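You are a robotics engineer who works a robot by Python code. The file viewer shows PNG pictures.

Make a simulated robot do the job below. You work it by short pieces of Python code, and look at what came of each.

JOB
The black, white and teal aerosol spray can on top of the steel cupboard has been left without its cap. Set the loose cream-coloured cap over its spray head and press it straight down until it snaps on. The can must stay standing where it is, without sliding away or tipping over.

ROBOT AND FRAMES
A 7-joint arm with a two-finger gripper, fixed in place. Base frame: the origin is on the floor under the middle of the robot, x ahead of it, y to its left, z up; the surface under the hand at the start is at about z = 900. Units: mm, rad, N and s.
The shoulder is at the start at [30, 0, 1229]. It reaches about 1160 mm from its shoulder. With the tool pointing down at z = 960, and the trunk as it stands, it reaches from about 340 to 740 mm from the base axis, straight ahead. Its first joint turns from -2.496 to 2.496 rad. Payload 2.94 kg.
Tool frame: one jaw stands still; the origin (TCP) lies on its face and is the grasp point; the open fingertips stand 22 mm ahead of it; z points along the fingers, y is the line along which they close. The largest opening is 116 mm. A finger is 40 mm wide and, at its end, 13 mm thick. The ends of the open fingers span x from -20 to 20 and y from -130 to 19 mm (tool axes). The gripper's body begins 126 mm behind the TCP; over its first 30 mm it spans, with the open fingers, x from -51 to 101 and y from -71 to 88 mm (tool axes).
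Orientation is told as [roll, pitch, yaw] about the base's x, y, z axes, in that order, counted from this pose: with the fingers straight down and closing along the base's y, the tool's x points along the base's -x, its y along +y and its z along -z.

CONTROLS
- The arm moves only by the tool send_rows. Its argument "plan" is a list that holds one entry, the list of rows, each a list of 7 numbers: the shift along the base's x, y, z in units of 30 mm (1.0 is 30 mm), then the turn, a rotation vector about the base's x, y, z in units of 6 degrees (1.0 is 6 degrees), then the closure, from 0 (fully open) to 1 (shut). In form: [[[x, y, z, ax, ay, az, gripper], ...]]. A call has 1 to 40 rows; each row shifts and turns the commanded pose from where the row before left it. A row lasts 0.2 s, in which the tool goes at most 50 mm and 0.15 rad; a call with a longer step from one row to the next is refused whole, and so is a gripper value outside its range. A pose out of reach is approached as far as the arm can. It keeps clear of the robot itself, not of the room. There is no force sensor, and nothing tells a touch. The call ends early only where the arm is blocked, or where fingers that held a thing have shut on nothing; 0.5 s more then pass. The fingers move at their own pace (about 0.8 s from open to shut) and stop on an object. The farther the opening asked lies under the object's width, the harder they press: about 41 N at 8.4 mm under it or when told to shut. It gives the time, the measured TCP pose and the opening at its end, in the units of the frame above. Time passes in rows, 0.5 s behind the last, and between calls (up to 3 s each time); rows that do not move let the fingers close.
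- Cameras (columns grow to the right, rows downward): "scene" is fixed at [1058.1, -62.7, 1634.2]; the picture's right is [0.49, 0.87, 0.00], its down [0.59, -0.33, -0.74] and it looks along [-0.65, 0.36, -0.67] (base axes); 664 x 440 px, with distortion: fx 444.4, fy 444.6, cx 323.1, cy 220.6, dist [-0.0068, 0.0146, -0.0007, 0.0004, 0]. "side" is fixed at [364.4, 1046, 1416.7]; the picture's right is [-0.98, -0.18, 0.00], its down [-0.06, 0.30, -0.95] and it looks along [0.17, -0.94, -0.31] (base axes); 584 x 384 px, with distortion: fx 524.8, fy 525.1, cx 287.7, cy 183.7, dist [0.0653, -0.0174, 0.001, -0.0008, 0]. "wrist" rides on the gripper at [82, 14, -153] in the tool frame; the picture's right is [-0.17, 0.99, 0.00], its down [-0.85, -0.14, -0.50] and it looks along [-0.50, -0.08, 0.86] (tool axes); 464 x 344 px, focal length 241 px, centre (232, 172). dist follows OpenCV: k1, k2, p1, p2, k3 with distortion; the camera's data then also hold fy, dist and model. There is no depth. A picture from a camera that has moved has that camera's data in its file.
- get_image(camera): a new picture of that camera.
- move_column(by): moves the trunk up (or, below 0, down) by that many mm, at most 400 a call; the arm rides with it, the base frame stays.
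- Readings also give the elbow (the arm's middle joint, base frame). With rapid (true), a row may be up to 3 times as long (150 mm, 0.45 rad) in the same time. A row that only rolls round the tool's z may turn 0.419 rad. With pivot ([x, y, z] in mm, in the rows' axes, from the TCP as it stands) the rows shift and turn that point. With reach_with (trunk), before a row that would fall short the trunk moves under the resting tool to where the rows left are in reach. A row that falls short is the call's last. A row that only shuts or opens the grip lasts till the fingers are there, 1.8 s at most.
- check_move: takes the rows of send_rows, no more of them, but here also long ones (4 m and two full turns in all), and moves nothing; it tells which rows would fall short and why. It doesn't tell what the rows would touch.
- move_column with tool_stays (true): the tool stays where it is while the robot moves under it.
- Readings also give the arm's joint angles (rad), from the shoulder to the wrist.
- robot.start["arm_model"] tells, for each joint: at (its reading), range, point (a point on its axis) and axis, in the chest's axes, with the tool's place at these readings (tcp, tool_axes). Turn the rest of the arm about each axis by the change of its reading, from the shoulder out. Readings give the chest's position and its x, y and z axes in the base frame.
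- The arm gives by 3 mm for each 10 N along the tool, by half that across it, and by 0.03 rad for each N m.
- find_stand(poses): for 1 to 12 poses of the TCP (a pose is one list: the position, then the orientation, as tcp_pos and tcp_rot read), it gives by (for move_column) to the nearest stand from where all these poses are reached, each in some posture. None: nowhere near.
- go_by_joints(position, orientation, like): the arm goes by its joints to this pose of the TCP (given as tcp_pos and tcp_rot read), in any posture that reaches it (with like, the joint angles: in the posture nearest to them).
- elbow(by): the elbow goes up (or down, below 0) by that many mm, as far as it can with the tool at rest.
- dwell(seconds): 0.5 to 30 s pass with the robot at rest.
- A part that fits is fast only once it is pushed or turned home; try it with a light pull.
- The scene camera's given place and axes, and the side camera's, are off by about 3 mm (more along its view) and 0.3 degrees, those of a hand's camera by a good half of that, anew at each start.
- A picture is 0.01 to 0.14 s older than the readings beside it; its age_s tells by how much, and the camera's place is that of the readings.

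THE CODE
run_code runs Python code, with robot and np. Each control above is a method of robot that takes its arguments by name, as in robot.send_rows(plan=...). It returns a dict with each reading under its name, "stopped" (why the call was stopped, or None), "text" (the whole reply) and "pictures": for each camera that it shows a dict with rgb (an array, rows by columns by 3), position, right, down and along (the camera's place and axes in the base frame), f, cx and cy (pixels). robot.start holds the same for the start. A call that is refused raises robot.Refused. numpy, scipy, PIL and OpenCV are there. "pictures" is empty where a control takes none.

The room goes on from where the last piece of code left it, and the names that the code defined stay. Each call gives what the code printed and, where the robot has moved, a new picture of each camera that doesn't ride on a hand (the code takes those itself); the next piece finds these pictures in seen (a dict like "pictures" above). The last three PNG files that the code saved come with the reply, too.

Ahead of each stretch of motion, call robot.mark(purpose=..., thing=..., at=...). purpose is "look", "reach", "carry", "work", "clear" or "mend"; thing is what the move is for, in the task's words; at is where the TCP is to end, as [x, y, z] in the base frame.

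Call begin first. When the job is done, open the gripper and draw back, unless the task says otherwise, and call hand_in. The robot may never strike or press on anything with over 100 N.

Request:
begin()

```text
The code runs in /workdir/runs/start0.
time: 0.0
tcp_pos: [311.5, 542.6, 1272.6]
tcp_rot: [-0.002, 0.001, 0.001]
width: 116.2
joint angles: [-1.028, 0.267, -0.045, 0.215, 0.063, 0.492, 1.087]
elbow: [209.2, 344.2, 1645.5]
trunk travel left (down, up): [-407.0, 83.0]
chest position: [2.4, 2.7, 1312.3]
chest axes: [[1.0, 0.0, -0.0011], [0.0, 1.0, -0.0021], [0.0011, 0.0021, 1.0]]
at 0 s; pictures: scene, side
```

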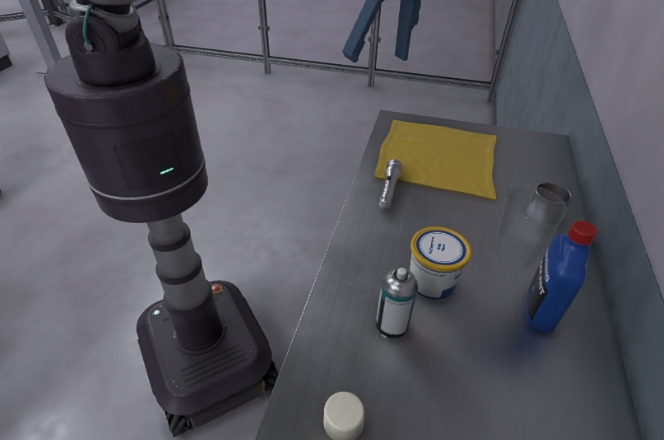

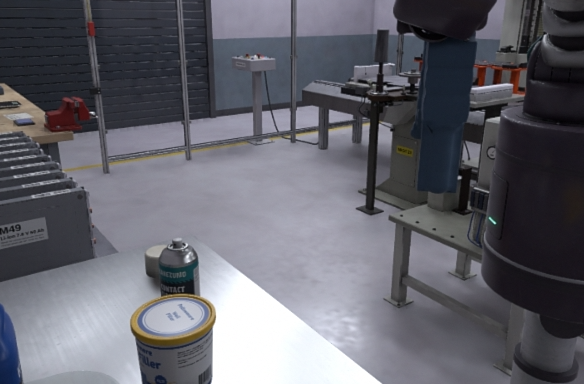

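```python
import cv2, json
from PIL import Image
print(robot.start.keys())
print(robot.start['text'])
print(robot.start['arm_model'])
P={c:robot.get_image(camera=c) for c in ['scene','side','wrist']}
for c in P:
    p=P[c]['pictures'][c]
    print(c,{k:v for k,v in p.items() if k!='rgb'})
def crop(p,x0,y0,x1,y1,s,name):
    im=p['rgb'][y0:y1,x0:x1]
    im=cv2.resize(im,None,fx=s,fy=s,interpolation=cv2.INTER_CUBIC)
    Image.fromarray(im).save(name)
sc=P['scene']['pictures']['scene'];sd=P['side']['pictures']['side'];wr=P['wrist']['pictures']['wrist']
crop(sc,300,240,460,440,5,'a.png')
crop(sd,120,220,240,320,8,'b.png')
crop(wr,0,0,464,344,2,'c.png')
```

```text
dict_keys(['stopped', 'text', 'time', 'tcp_pos', 'tcp_rot', 'width', 'joint angles', 'elbow', 'trunk travel left (down, up)', 'chest position', 'chest axes', 'pictures', 'arm_model'])
time: 0.0
tcp_pos: [311.5, 542.6, 1272.6]
tcp_rot: [-0.002, 0.001, 0.001]
width: 116.2
joint angles: [-1.028, 0.267, -0.045, 0.215, 0.063, 0.492, 1.087]
elbow: [209.2, 344.2, 1645.5]
trunk travel left (down, up): [-407.0, 83.0]
chest position: [2.4, 2.7, 1312.3]
chest axes: [[1.0, 0.0, -0.0011], [0.0, 1.0, -0.0021], [0.0011, 0.0021, 1.0]]
{'at': [-1.0287, 0.26704, -0.04468, 0.21502, 0.06283, 0.49253, 1.08717], 'range': [[-2.46091, 2.46091], [-0.41888, 0.64577], [-0.62832, 0.62832], [-0.29671, 0.64577], [-2.86234, 2.86234], [-0.68068, 0.68068], [-3.00197, 3.00197]], 'point': [[28.6, -2.6, -84.0], [55.6, 42.1, 125.6], [103.4, 127.3, 220.7], [206.9, 342.6, 335.2], [238.5, 402.7, 329.1], [308.2, 535.6, 226.2], [308.3, 535.8, 166.2]], 'axis': [[0.0011, 0.0021, -1.0], [-2.5698, 1.5479, 0.0004], [0.7198, 1.1954, -1.4328], [-3.5449, 1.8363, -0.2488], [0.4631, 0.8818, -0.0893], [-2.656, 1.3948, 0.0012], [0.0013, 0.0033, -1.0]], 'slides': [False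, False, False, False, False, False, False], 'tcp': [308.5, 536.5, -36.8], 'tool_axes': [[-1.0, -0.0001, -0.0013], [-0.0001, 1.0, 0.0033], [0.0013, 0.0033, -1.0]]}
scene {'position': array([1058.1,  -62.7, 1634.2]), 'right': array([0.4855, 0.8742, 0.    ]), 'down': array([ 0.5878, -0.3264, -0.7402]), 'along': array([-0.6471,  0.3594, -0.6723]), 'f': 444.4, 'cx': 323.1, 'cy': 220.6, 'fy': 444.6, 'dist': array([-0.0068,  0.0146, -0.0007,  0.0004,  0.    ]), 'model': 'radial', 'age_s': 0.096}
side {'position': array([ 364.4, 1046. , 1416.7]), 'right': array([-0.9837, -0.1796,  0.    ]), 'down': array([-0.0557,  0.3048, -0.9508]), 'along': array([ 0.1708, -0.9353, -0.3099]), 'f': 524.8, 'cx': 287.7, 'cy': 183.7, 'fy': 525.1, 'dist': array([ 0.0653, -0.0174,  0.001 , -0.0008,  0.    ]), 'model': 'radial', 'age_s': 0.083}
wrist {'position': array([ 229.4,  555.1, 1424.7]), 'right': array([ 1.664e-01,  9.861e-01, -5.000e-04]), 'down': array([ 0.8533, -0.1438,  0.5012]), 'along': array([ 0.4941, -0.0838, -0.8653]), 'f': 241.0, 'cx': 232.0, 'cy': 172.0, 'age_s': 0.014}
at 0 s; pictures: a.png, b.png, c.png
```

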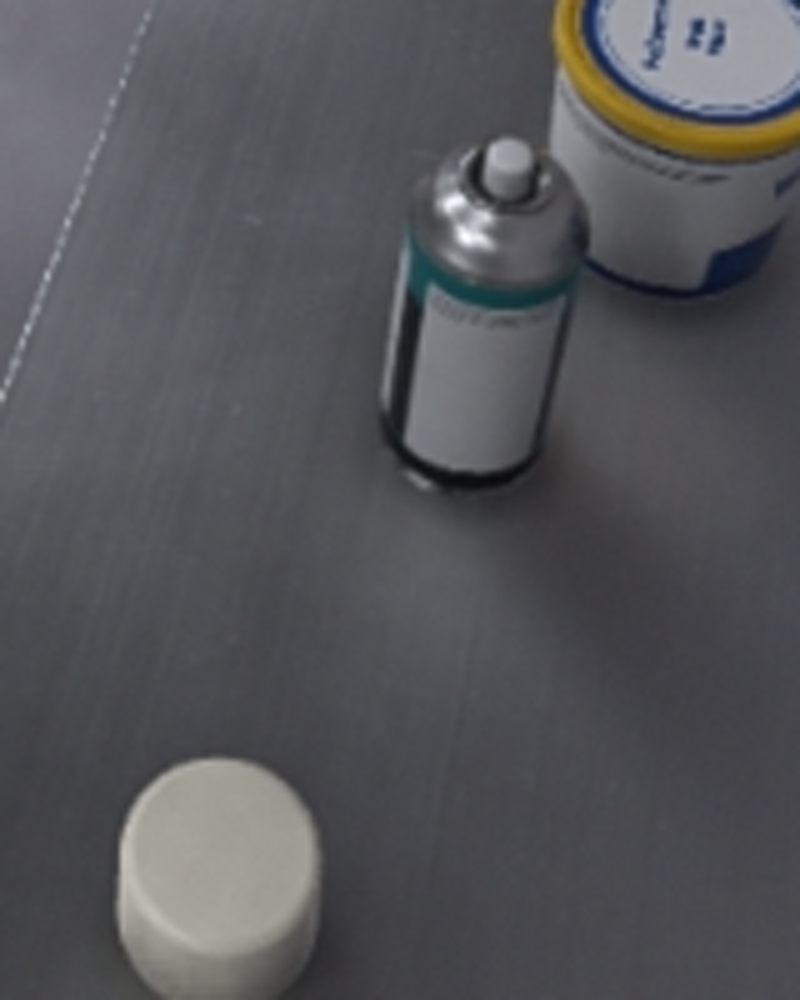

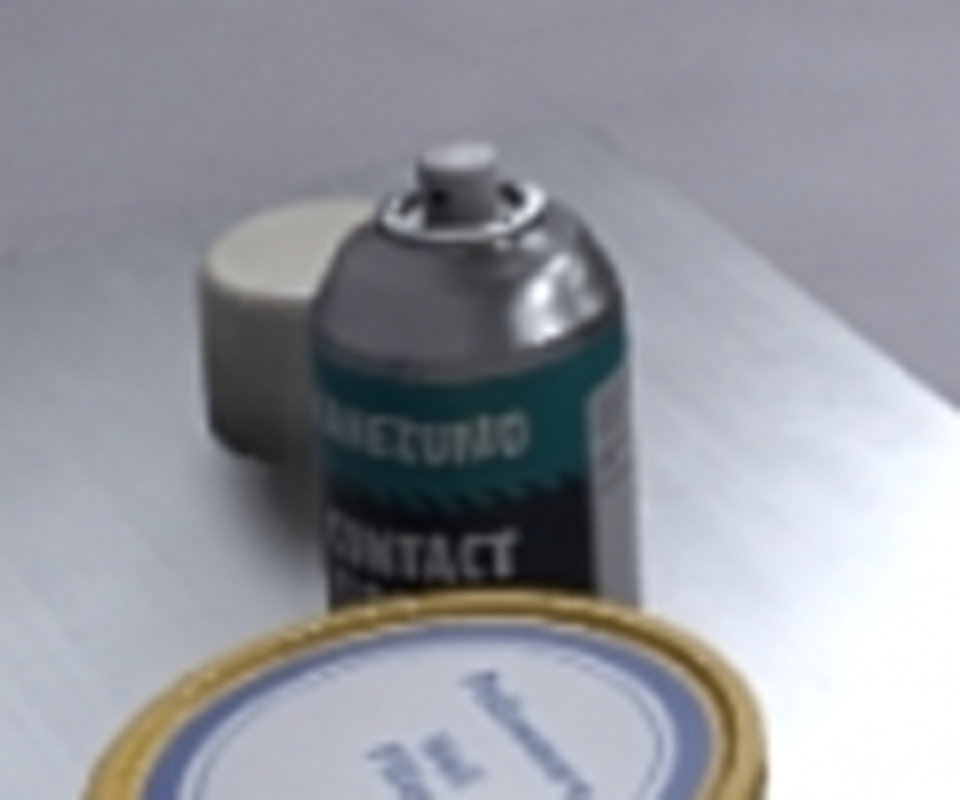

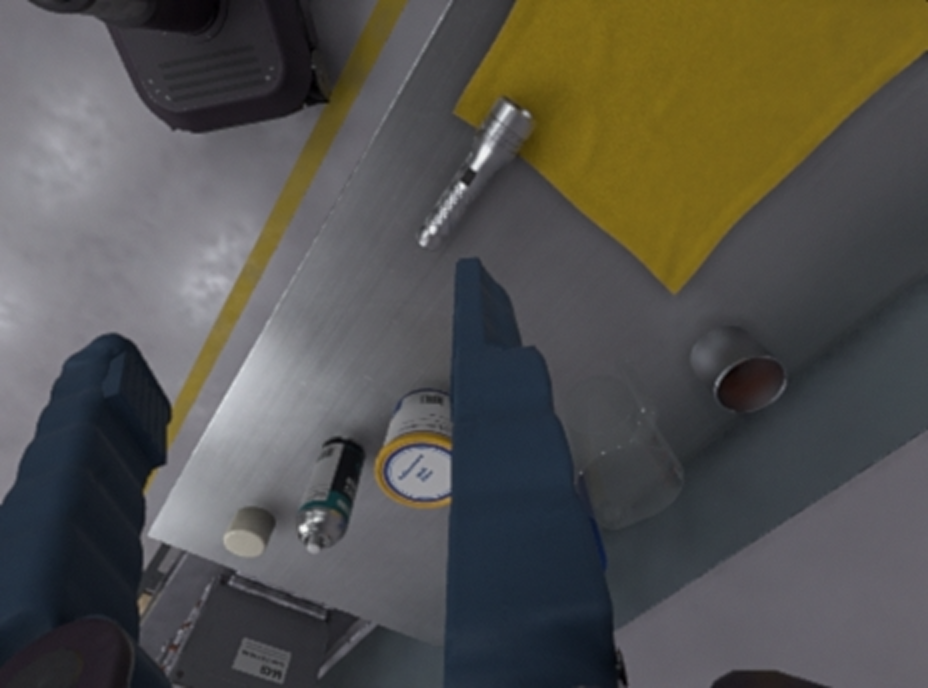

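```python
def Kof(p): return np.array([[p['f'],0,p['cx']],[0,p.get('fy',p['f']),p['cy']],[0,0,1.]])
def Rof(p):
    R=np.array([p['right'],p['down'],p['along']],float)
    u,s,vt=np.linalg.svd(R); return u@vt
def Dof(p): return np.array(p.get('dist',np.zeros(5)),float)
def proj(p,X):
    X=np.atleast_2d(np.array(X,float))
    Xc=(X-p['position'])@Rof(p).T
    uv,_=cv2.projectPoints(Xc,np.zeros(3),np.zeros(3),Kof(p),Dof(p)); return uv[:,0]
def ray(p,uv):
    n=cv2.undistortPoints(np.array(uv,float).reshape(-1,1,2),Kof(p),Dof(p))[0,0]
    d=Rof(p).T@np.array([n[0],n[1],1]); return d/np.linalg.norm(d)
def onz(p,uv,z):
    d=ray(p,uv); return p['position']+d*(z-p['position'][2])/d[2]
def tri(*obs):
    A=np.zeros((3,3));b=np.zeros(3)
    for p,uv in obs:
        d=ray(p,uv);M=np.eye(3)-np.outer(d,d);A+=M;b+=M@p['position']
    X=np.linalg.solve(A,b)
    return X,[np.round(proj(p,X)[0]-uv,2) for p,uv in obs]
print(tri((sc,(401.4,270.8)),(sd,(176.8,239.3))))
print(tri((sc,(401.4,270.8)),(sd,(176.8,239.3)),(wr,(156.3,273.8))))
print(tri((sc,(343.6,410.6)),(sd,(159,250.8))))
print(tri((sc,(343.6,410.6)),(wr,(121.5,271.3))))
def avg(cam,n=12):
    ps=[robot.get_image(camera=cam)['pictures'][cam] for i in range(n)]
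    q=dict(ps[-1]); q['f32']=np.mean([p['rgb'].astype(np.float32) for p in ps],0); q['rgb']=q['f32'].round().astype(np.uint8)
    print(cam,np.std([p['rgb'].astype(np.float32) for p in ps],0).mean())
    return q
sc=avg('scene');sd=avg('side');wr=avg('wrist')
crop(sc,365,255,435,345,10,'a.png')
crop(sc,310,380,380,440,12,'b.png')
crop(wr,100,205,200,290,10,'c.png')
```

```text
(array([ 684.80415476,  297.92506648, 1062.70009039]), [array([0.52, 0.33]), array([ 0.61, -0.23])])
(array([ 682.69973061,  299.31011869, 1060.11540146]), [array([0.26, 0.22]), array([1.61, 1.66]), array([-0.18,  1.68])])
(array([801.40297262, 118.23517016, 949.04217248]), [array([1.05, 0.71]), array([ 0.92, -0.3 ])])
(array([795.70240348, 118.62381746, 940.57451199]), [array([-0.78, -0.11]), array([0.41, 0.12])])
scene 0.7289798
side 0.7300805
wrist 3.119255
at 0 s; pictures: a.png, b.png, c.png
```

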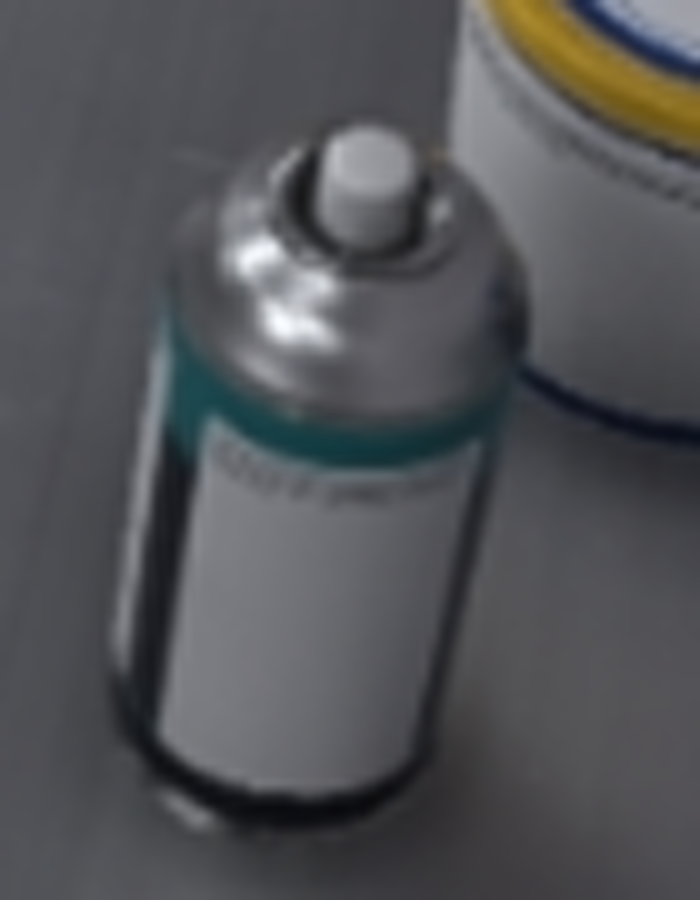

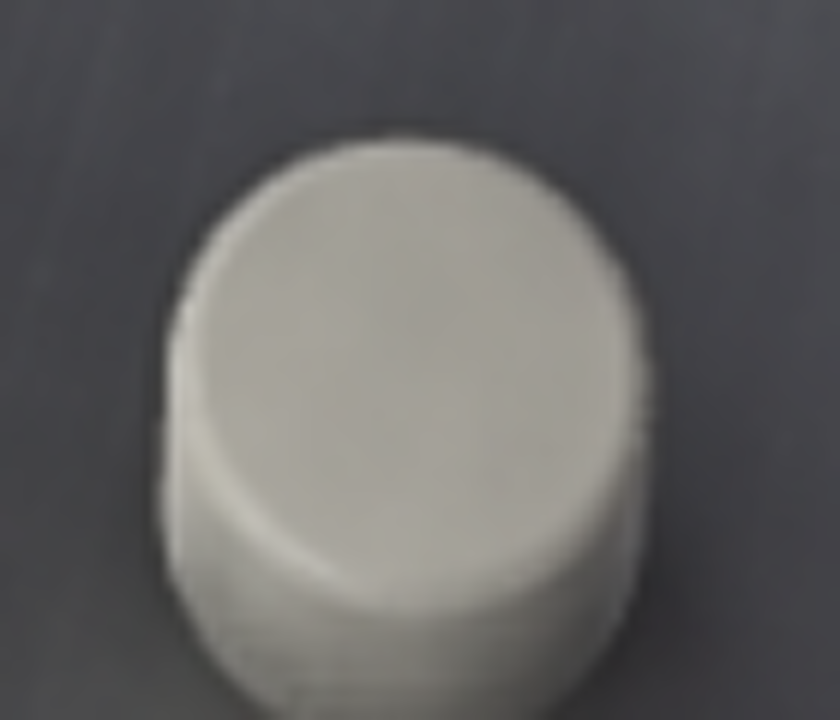

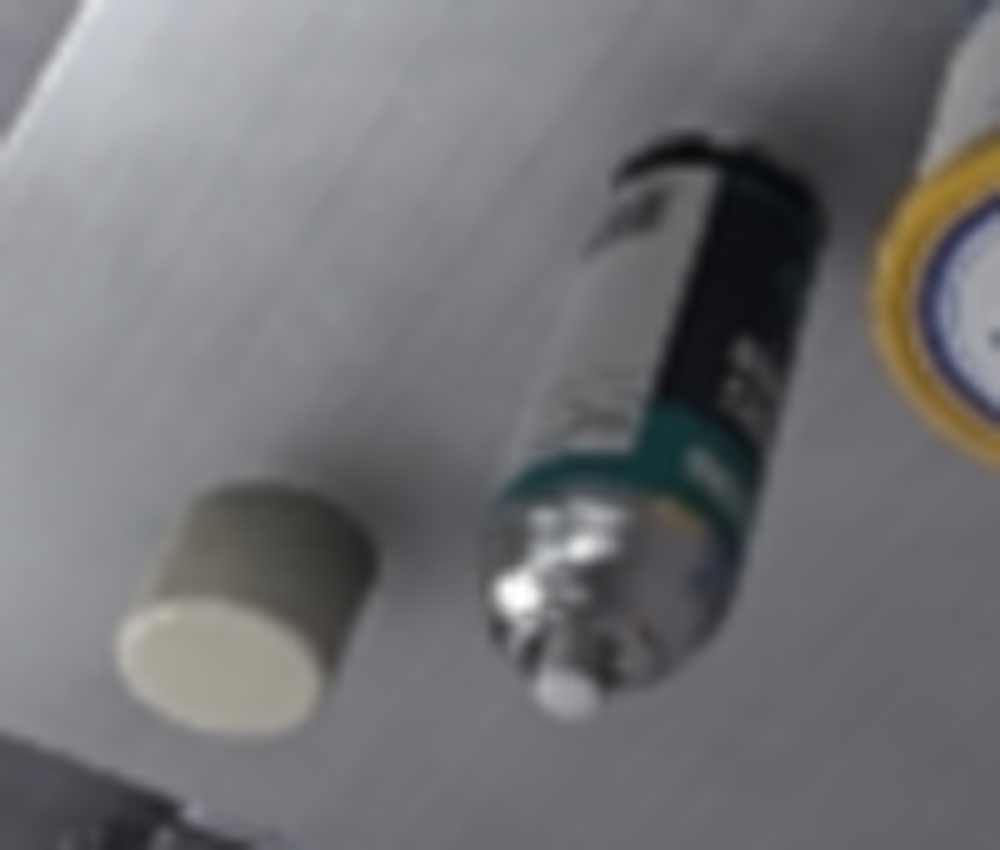

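```python
print('tub',tri((sc,(441,246)),(sd,(174,316))))
print('blue base',onz(sc,(543,322),900),'cap',[onz(sc,(583,230),z) for z in (1080,1120,1150)])
for yaw in (0,0.2,0.4,-0.3):
    ty=np.array([-np.sin(yaw),np.cos(yaw),0])
    ps=[list(np.array(c)+31*ty)+[0,0,yaw] for c in ([798,118,935],[798,118,1120],[684,298,1120],[684,298,1040])]
    print(yaw,robot.find_stand(poses=[[float(v) for v in p] for p in ps])['text'])
def circ(c,r,z,n=90):
    t=np.linspace(0,2*np.pi,n,endpoint=False); return np.c_[c[0]+r*np.cos(t),c[1]+r*np.sin(t),np.full(n,z)]
def over(p,box,s,curves,name=None):
    x0,y0,x1,y1=box
    im=cv2.resize(p['rgb'][y0:y1,x0:x1],None,fx=s,fy=s,interpolation=cv2.INTER_CUBIC).copy()
    for X in curves:
        for u,v in proj(p,X):
            cv2.circle(im,(int(round((u-x0+.5)*s-.5)),int(round((v-y0+.5)*s-.5))),1,(255,0,0),-1)
    if name: Image.fromarray(im).save(name)
    return im
cv=[circ((799,119),31,947),circ((799,119),31,900),circ((684.5,298),30,900),circ((684.5,298),30,1020),circ((684.5,298),7.5,1062)]
over(sc,(300,240,460,440),5,cv,'a.png');over(sd,(120,220,240,320),8,cv,'b.png');over(wr,(100,205,200,290),10,cv,'c.png');
```

```text
tub (array([ 636.51410913,  437.10522721, 1010.98257616]), [array([0.51, 0.27]), array([ 0.77, -0.27])])
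blue base [820.31176602 563.46092414 900.        ] cap [array([ 775.7279679,  632.8398645, 1080.       ]), array([ 796.10848267,  582.63850293, 1120.        ]), array([ 811.39386875,  544.98748176, 1150.        ])]
0 by: None
0.2 by: None
0.4 by: None
-0.3 by: None
at 0 s; pictures: scene, side, a.png, b.png, c.png
```

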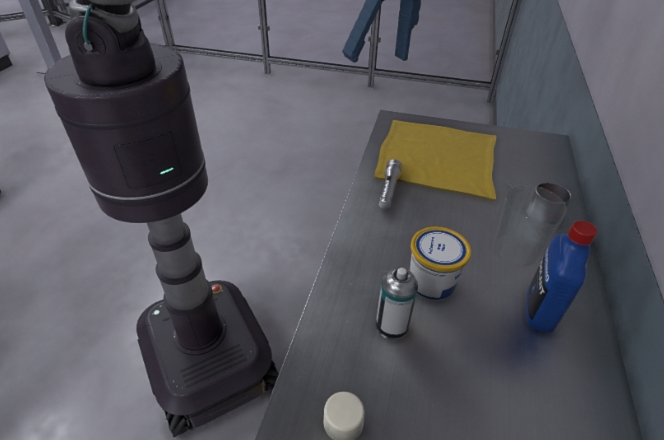

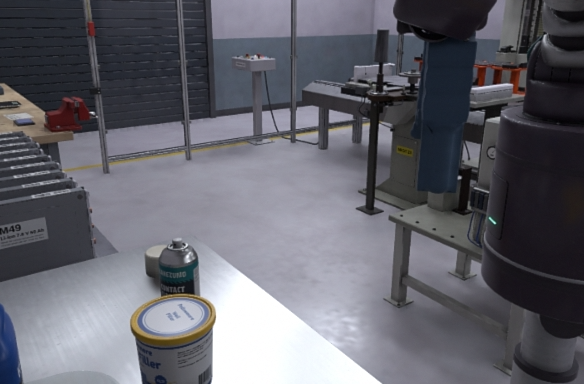

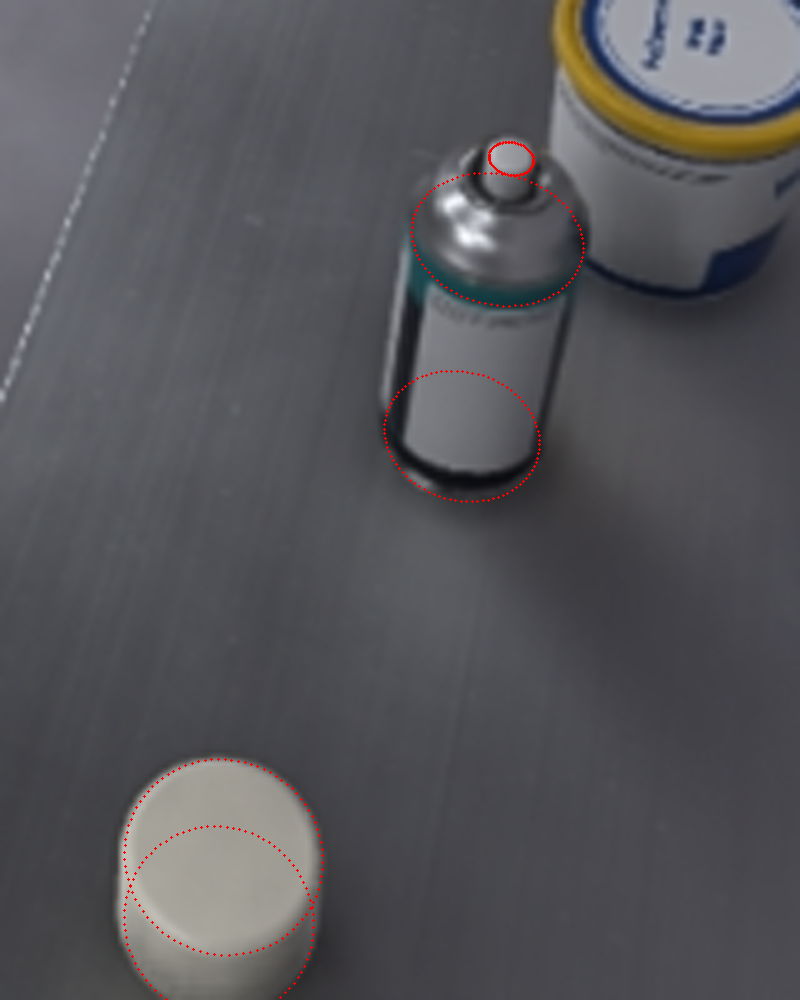

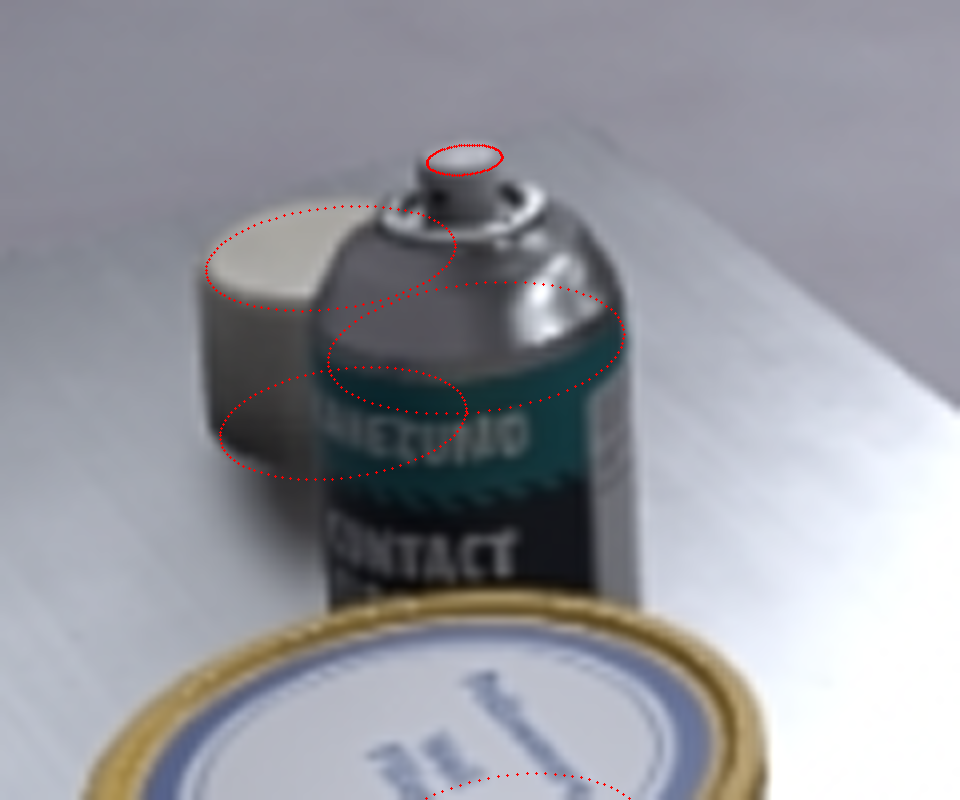

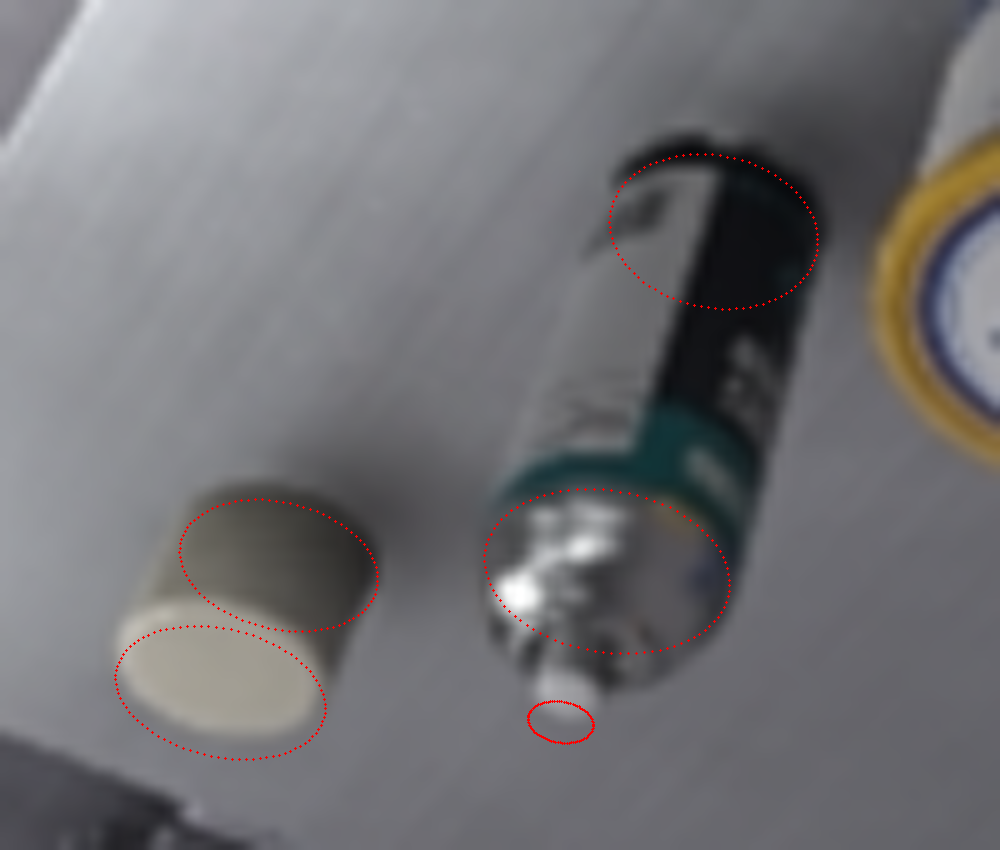

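```python
from scipy.spatial.transform import Rotation as Rot
R0=np.diag([-1.,1,-1])
def Rt(rpy): return Rot.from_euler('xyz',rpy).as_matrix()@R0
def rpy_of(R): return Rot.from_matrix(R@R0.T).as_euler('xyz')
for pitch in (0,-0.15,-0.3,-0.5,-0.8,-1.2):
    out=[];ps=[]
    for c in ([798,118,935],[798,118,1000],[740,200,1110],[684,298,1110],[684,298,1040]):
        yaw=np.arctan2(c[1],c[0])
        R=Rt([0,pitch,yaw])
        p=[float(v) for v in list(np.array(c)+31*R[:,1])+[0,pitch,yaw]]
        ps.append(p)
        out.append(robot.find_stand(poses=[p])['text'])
    print(pitch,R[:,2].round(2),out,robot.find_stand(poses=ps)['text'])
```

```text
0 [ 0.  0. -1.] ['by: None', 'by: None', 'by: None', 'by: 0.0', 'by: 0.0'] by: None
-0.15 [ 0.14  0.06 -0.99] ['by: -100.0', 'by: -100.0', 'by: 0.0', 'by: 0.0', 'by: 0.0'] by: -100.0
-0.3 [ 0.27  0.12 -0.96] ['by: 0.0', 'by: 0.0', 'by: 0.0', 'by: 0.0', 'by: 0.0'] by: 0.0
-0.5 [ 0.44  0.19 -0.88] ['by: 0.0', 'by: 0.0', 'by: 0.0', 'by: 0.0', 'by: 0.0'] by: 0.0
-0.8 [ 0.66  0.29 -0.7 ] ['by: 0.0', 'by: 0.0', 'by: 0.0', 'by: 0.0', 'by: 0.0'] by: 0.0
-1.2 [ 0.85  0.37 -0.36] ['by: 0.0', 'by: 0.0', 'by: 0.0', 'by: 0.0', 'by: 0.0'] by: 0.0
at 0 s; pictures: scene, side
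```

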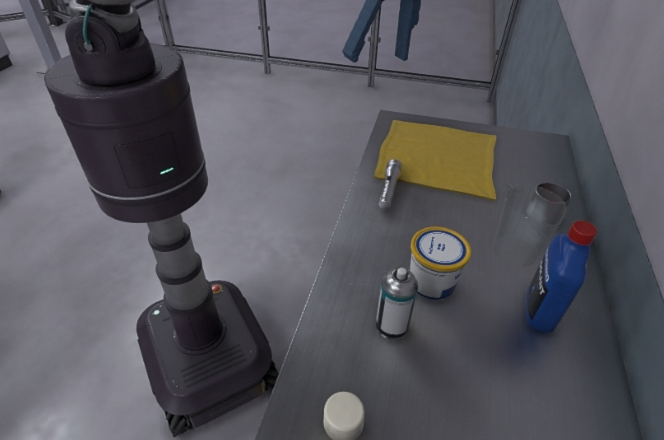

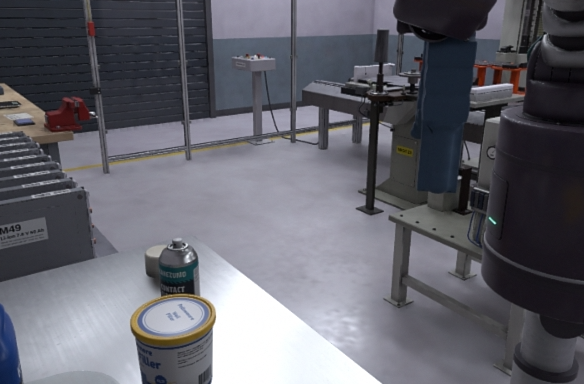

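```python
def gam(p,g=0.6):
    q=dict(p); q['rgb']=(255*(p['f32']/255)**g).clip(0,255).astype(np.uint8); return q
crop(gam(sc),325,0,445,80,8,'a.png')
crop(gam(sd),380,0,520,210,5,'b.png')
crop(gam(wr),0,100,340,344,3,'c.png')
for pitch in (0,-0.05,-0.1):
  for s in (1,-1):
    out=[]
    for c in ([798,118,935],[798,118,1000],[684,298,1110],[684,298,1040]):
        yaw=np.arctan2(c[1],c[0])
        R=Rot.from_euler('xyz',[0,pitch,yaw]).as_matrix()@Rt([0,0,s*np.pi/2])
        p=[float(v) for v in list(np.array(c)+31*R[:,1])+list(rpy_of(R))]
        out.append(robot.find_stand(poses=[p])['text'])
    print(pitch,s,out)
```

```text
0 1 ['by: None', 'by: None', 'by: 0.0', 'by: 0.0']
0 -1 ['by: None', 'by: None', 'by: None', 'by: None']
-0.05 1 ['by: -100.0', 'by: 0.0', 'by: 0.0', 'by: 0.0']
-0.05 -1 ['by: None', 'by: None', 'by: None', 'by: 0.0']
-0.1 1 ['by: 0.0', 'by: 0.0', 'by: 0.0', 'by: 0.0']
-0.1 -1 ['by: None', 'by: None', 'by: 0.0', 'by: 0.0']
at 0 s; pictures: scene, side, a.png, b.png, c.png
```

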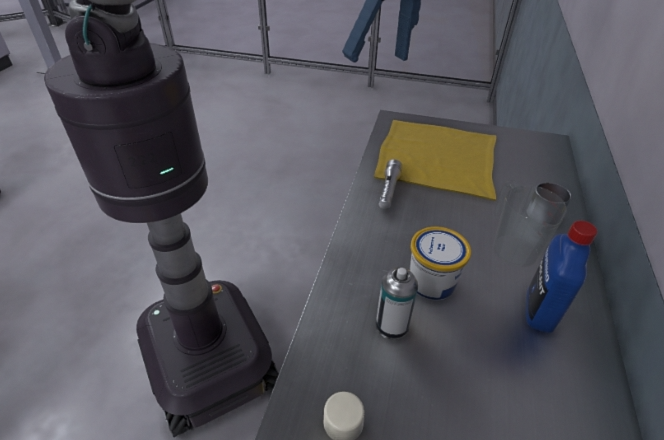

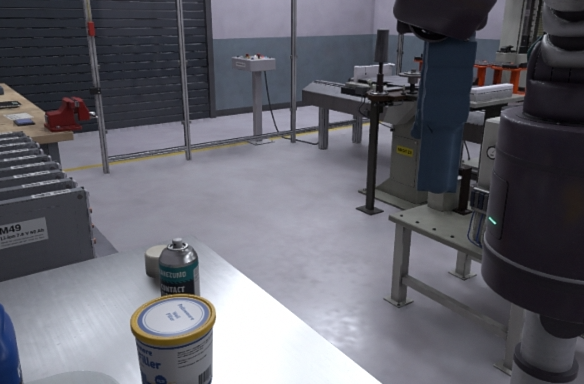

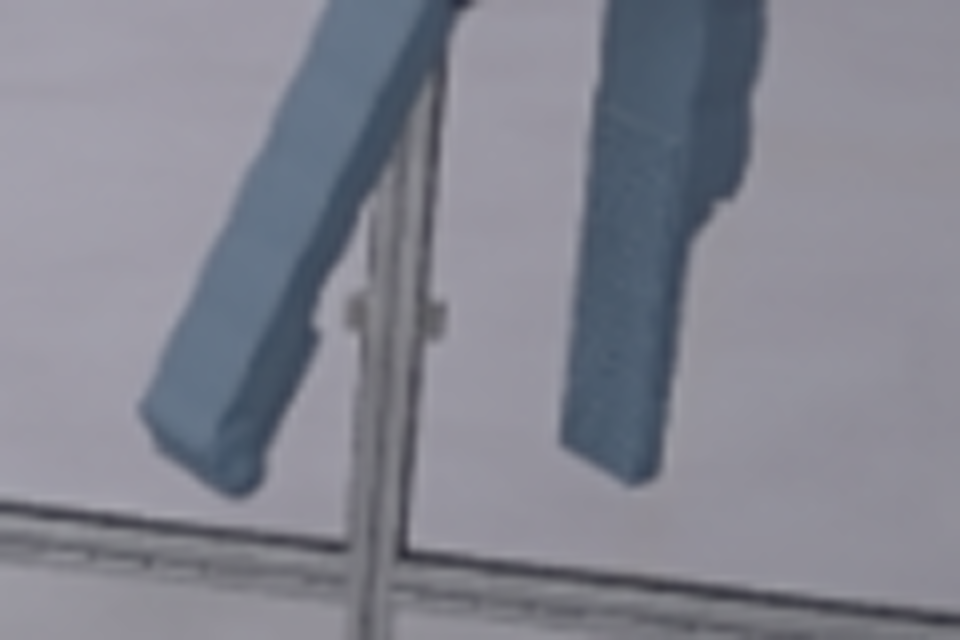

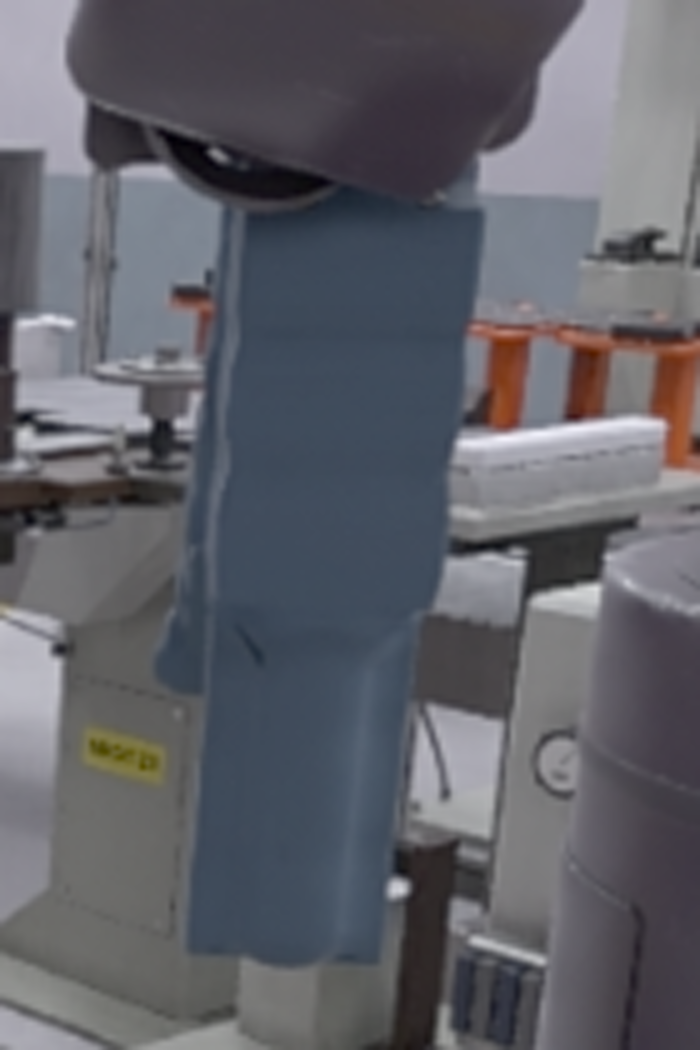

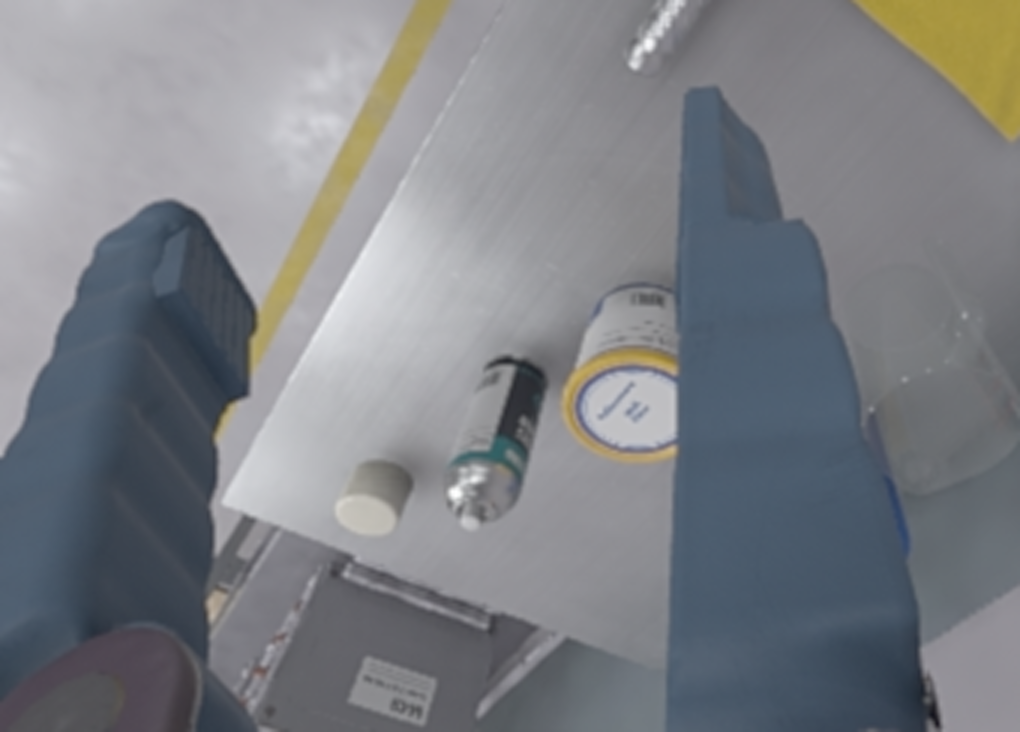

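```python
T0=np.array(robot.start['tcp_pos']);Rs=Rt(robot.start['tcp_rot'])
def ontool(p,uv,T,R,ax,val):
    o=R.T@(p['position']-T); d=R.T@ray(p,uv); return o+d*(val-o[ax])/d[ax]
print('cam in tool',Rs.T@(wr['position']-T0),(Rof(wr)@Rs).round(4))
for uv,x in [((63,176),18),((59,196.5),18),((85,206),-18),((82.5,231.5),-18),((55,167),20),((228,129.5),20),((239,129),20),((223,340),20)]:
    print(uv,ontool(wr,uv,T0,Rs,0,x).round(1))
for X,Y in [(240,497),(268,470),(320,335),(315,310),(455,10),(635,487),(662,470),(690,140)]:
    print((X,Y),ontool(sc,(325+X/8-.44,Y/8-.44),T0,Rs,0,-20).round(1))
```

```text
cam in tool [  82.23951788   12.2780331  -152.04269664] [[-0.1674  0.9859 -0.0017]
 [-0.8527 -0.1456 -0.5018]
 [-0.4949 -0.0826  0.865 ]]
(63, 176) [  18.  -115.1  -11.3]
(59, 196.5) [ 18.  -99.8 -38.6]
(85, 206) [ -18.  -125.3    3.3]
(82.5, 231.5) [ -18.  -109.4  -28.4]
(55, 167) [  20.  -128.9    2. ]
(228, 129.5) [20.  -1.1 21.6]
(239, 129) [20.   7.3 18.8]
(223, 340) [  20.    -0.4 -122.4]
(240, 497) [ -20.  -130.4   -1.3]
(268, 470) [ -20.  -122.5   -6.6]
(320, 335) [ -20.  -109.6  -37.4]
(315, 310) [ -20.  -111.5  -43.7]
(455, 10) [ -20.   -77.4 -106.7]
(635, 487) [-20.   -5.6  21. ]
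(662, 470) [-20.    2.8  18.1]
(690, 140) [-20.   -2.1 -66.2]
at 0 s; pictures: none, as the robot has not moved
```

```python
cmdT=T0.copy();cmdR=Rs.copy()
def rows_for(pts,Rl,gl,T=None,R=None):
    T=cmdT if T is None else T; R=cmdR if R is None else R
    rows=[]
    for p,r,g in zip(pts,Rl,gl):
        rv=Rot.from_matrix(r@R.T).as_rotvec()
        rows.append([float(v) for v in list((np.array(p)-T)/30)+list(rv/np.radians(6))+[g]])
        T=np.array(p,float);R=r
    return rows
for pitch in (-0.2,-0.25,-0.3):
    RG=Rt([0,pitch,0.3]);ty=RG[:,1]
    pts=[np.array(c)+32*ty for c in ([650,200,1200],[790,125,1020],[799,119,929],[795,119,1020],[745,200,1125],[684,298,1115],[684,298,1030])]
    print(pitch,robot.check_move(plan=[rows_for(pts,[RG]*7,[0]*7)])['text'])
```

```text
-0.2 every row is in reach
-0.25 every row is in reach
-0.3 every row is in reach
at 0 s; pictures: scene, side
```

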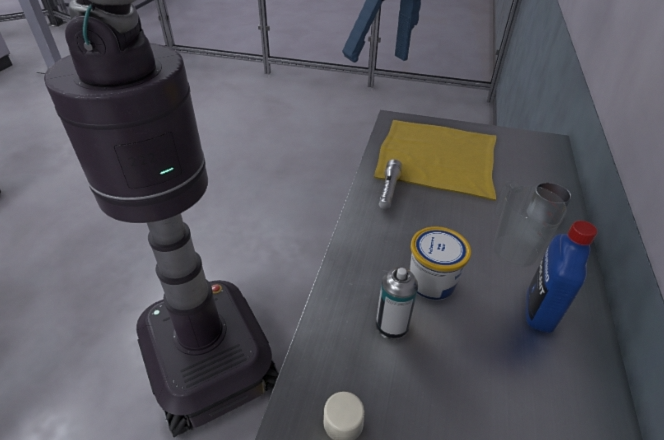

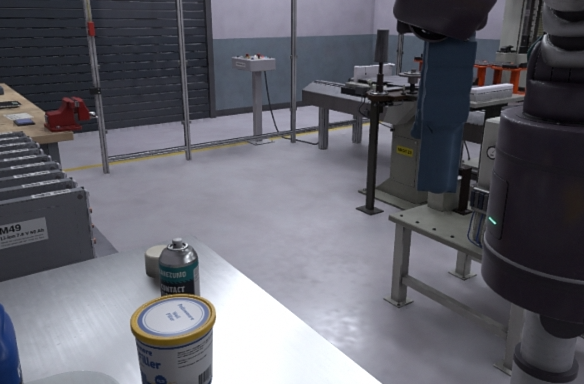

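```python
from scipy.spatial.transform import Slerp
from math import comb
RG=Rt([0,-0.24,0.3]);ty=RG[:,1];tz=RG[:,2];tx=RG[:,0]
grip=0.0
def bez(ctrl,n,ease=0.25):
    ctrl=np.array(ctrl,float);k=len(ctrl)-1;t=np.linspace(0,1,600)[:,None]
    B=sum(comb(k,i)*t**i*(1-t)**(k-i)*ctrl[i] for i in range(k+1))
    s=np.r_[0,np.cumsum(np.linalg.norm(np.diff(B,axis=0),axis=1))]
    u=(np.arange(n)+.5)/n; v=np.sin(np.clip(np.minimum(u,1-u)/ease,0,1)*np.pi/2); f=np.cumsum(v)/v.sum()
    return np.array([np.interp(f*s[-1],s,B[:,j]) for j in range(3)]).T,f
def send(pts,Rl,gl):
    global cmdT,cmdR,grip,last
    last=robot.send_rows(plan=[rows_for(pts,Rl,gl)])
    cmdT=np.array(pts[-1],float);cmdR=Rl[-1];grip=gl[-1]
    print(last['text']);print('stopped',last['stopped'],'cmd',cmdT.round(1),rpy_of(cmdR).round(3))
    return last
pre=np.array([798,119,930])+42*ty-75*tz
pts,f=bez([cmdT,[560,340,1270],[745,165,1200],pre],24)
Rl=list(Slerp([0,1],Rot.from_matrix([cmdR,RG]))(np.clip(f/0.7,0,1)).as_matrix())
print(pts.round()[12:])
print(robot.check_move(plan=[rows_for(pts,Rl,0.12*f)])['text'])
robot.mark(purpose='reach',thing='cream-coloured cap',at=[float(v) for v in pre])
send(pts,Rl,list(0.12*f))
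w1=avg('wrist');w1['T']=np.array(last['tcp_pos']);w1['R']=Rt(last['tcp_rot'])
over(w1,(0,0,464,344),2,cv,'a.png');
```

```text
[[ 607.  292. 1219.]
 [ 633.  269. 1206.]
 [ 657.  248. 1191.]
 [ 681.  227. 1173.]
 [ 703.  207. 1151.]
 [ 723.  190. 1127.]
 [ 740.  176. 1098.]
 [ 753.  165. 1069.]
 [ 761.  159. 1043.]
 [ 766.  155. 1021.]
 [ 768.  154. 1008.]
 [ 769.  154. 1003.]]
every row is in reach
time: 6.1
tcp_pos: [768.5, 152.5, 1004.5]
tcp_rot: [0.003, -0.24, 0.301]
width: 100.7
joint angles: [-0.541, 0.483, 0.25, 0.119, 0.01, 0.325, -0.267]
elbow: [496.4, 112.2, 1409.4]
joints allow a turn about the tool's z of: [3.316, -3.142]
trunk travel left (down, up): [-407.0, 83.0]
chest position: [2.7, 1.7, 1312.3]
chest axes: [[1.0, 0.0, -0.0024], [0.0, 1.0, -0.0007], [0.0024, 0.0007, 1.0]]
stopped None cmd [ 768.6  153.9 1002.9] [-0.   -0.24  0.3 ]
wrist 4.1876864
at 6 s; pictures: scene, side, a.png
```

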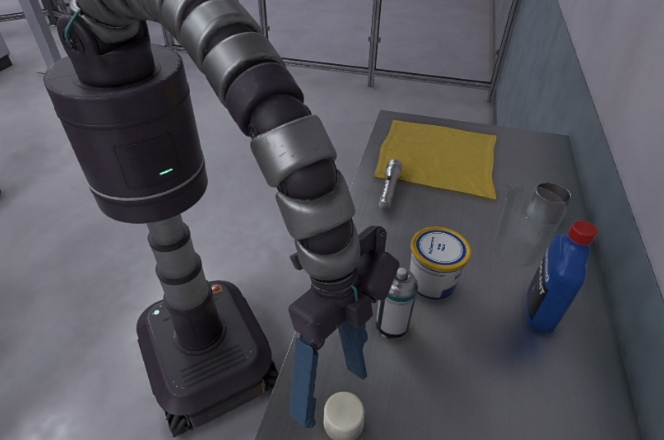

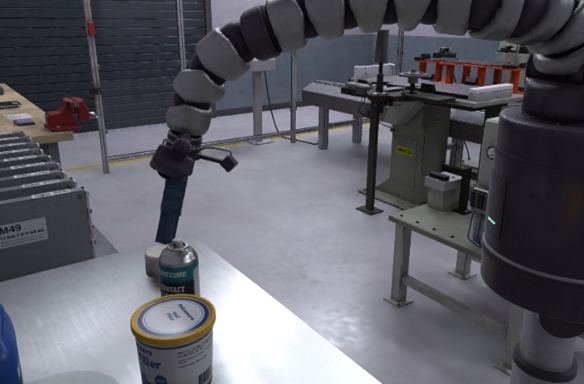

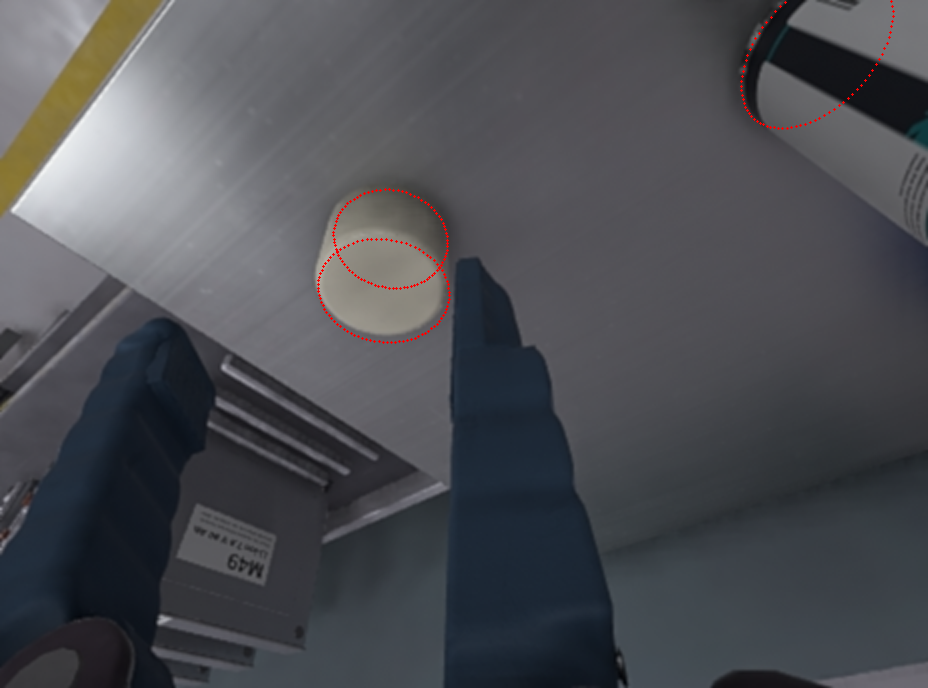

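```python
w1b=avg('wrist',40); w1['f32']=w1b['f32'];w1['rgb']=w1b['rgb']
sc1=avg('scene');sd1=avg('side')
print('cam in tool',w1['R'].T@(w1['position']-w1['T']),(Rof(w1)@w1['R']).round(4))
crop(w1,145,80,245,180,9,'a.png')
q=dict(w1);f_=w1['f32'];q['rgb']=np.clip(128+((f_[...,0]+f_[...,1])/2-f_[...,2])/f_.mean(2)*900,0,255).astype(np.uint8)
crop(q,145,80,245,180,9,'b.png')
def toolbox(T,R):
    t=np.linspace(0,1,20)[:,None]
    E=[([-20,0,22],[20,0,22]),([-20,0,22],[-20,0,-60]),([20,0,22],[20,0,-60])]
    return [T+(np.array(a)*(1-t)+np.array(b)*t)@R.T for a,b in E]
over(gam(sc1),(280,320,400,440),8,toolbox(w1['T'],w1['R']),'c.png');
```

```text
wrist 4.0873356
scene 0.72972715
side 0.73145765
cam in tool [  83.2677333    12.3872684  -152.01457224] [[-1.646e-01  9.864e-01 -7.000e-04]
 [-8.528e-01 -1.426e-01 -5.024e-01]
 [-4.956e-01 -8.210e-02  8.646e-01]]
at 6 s; pictures: a.png, b.png, c.png
```

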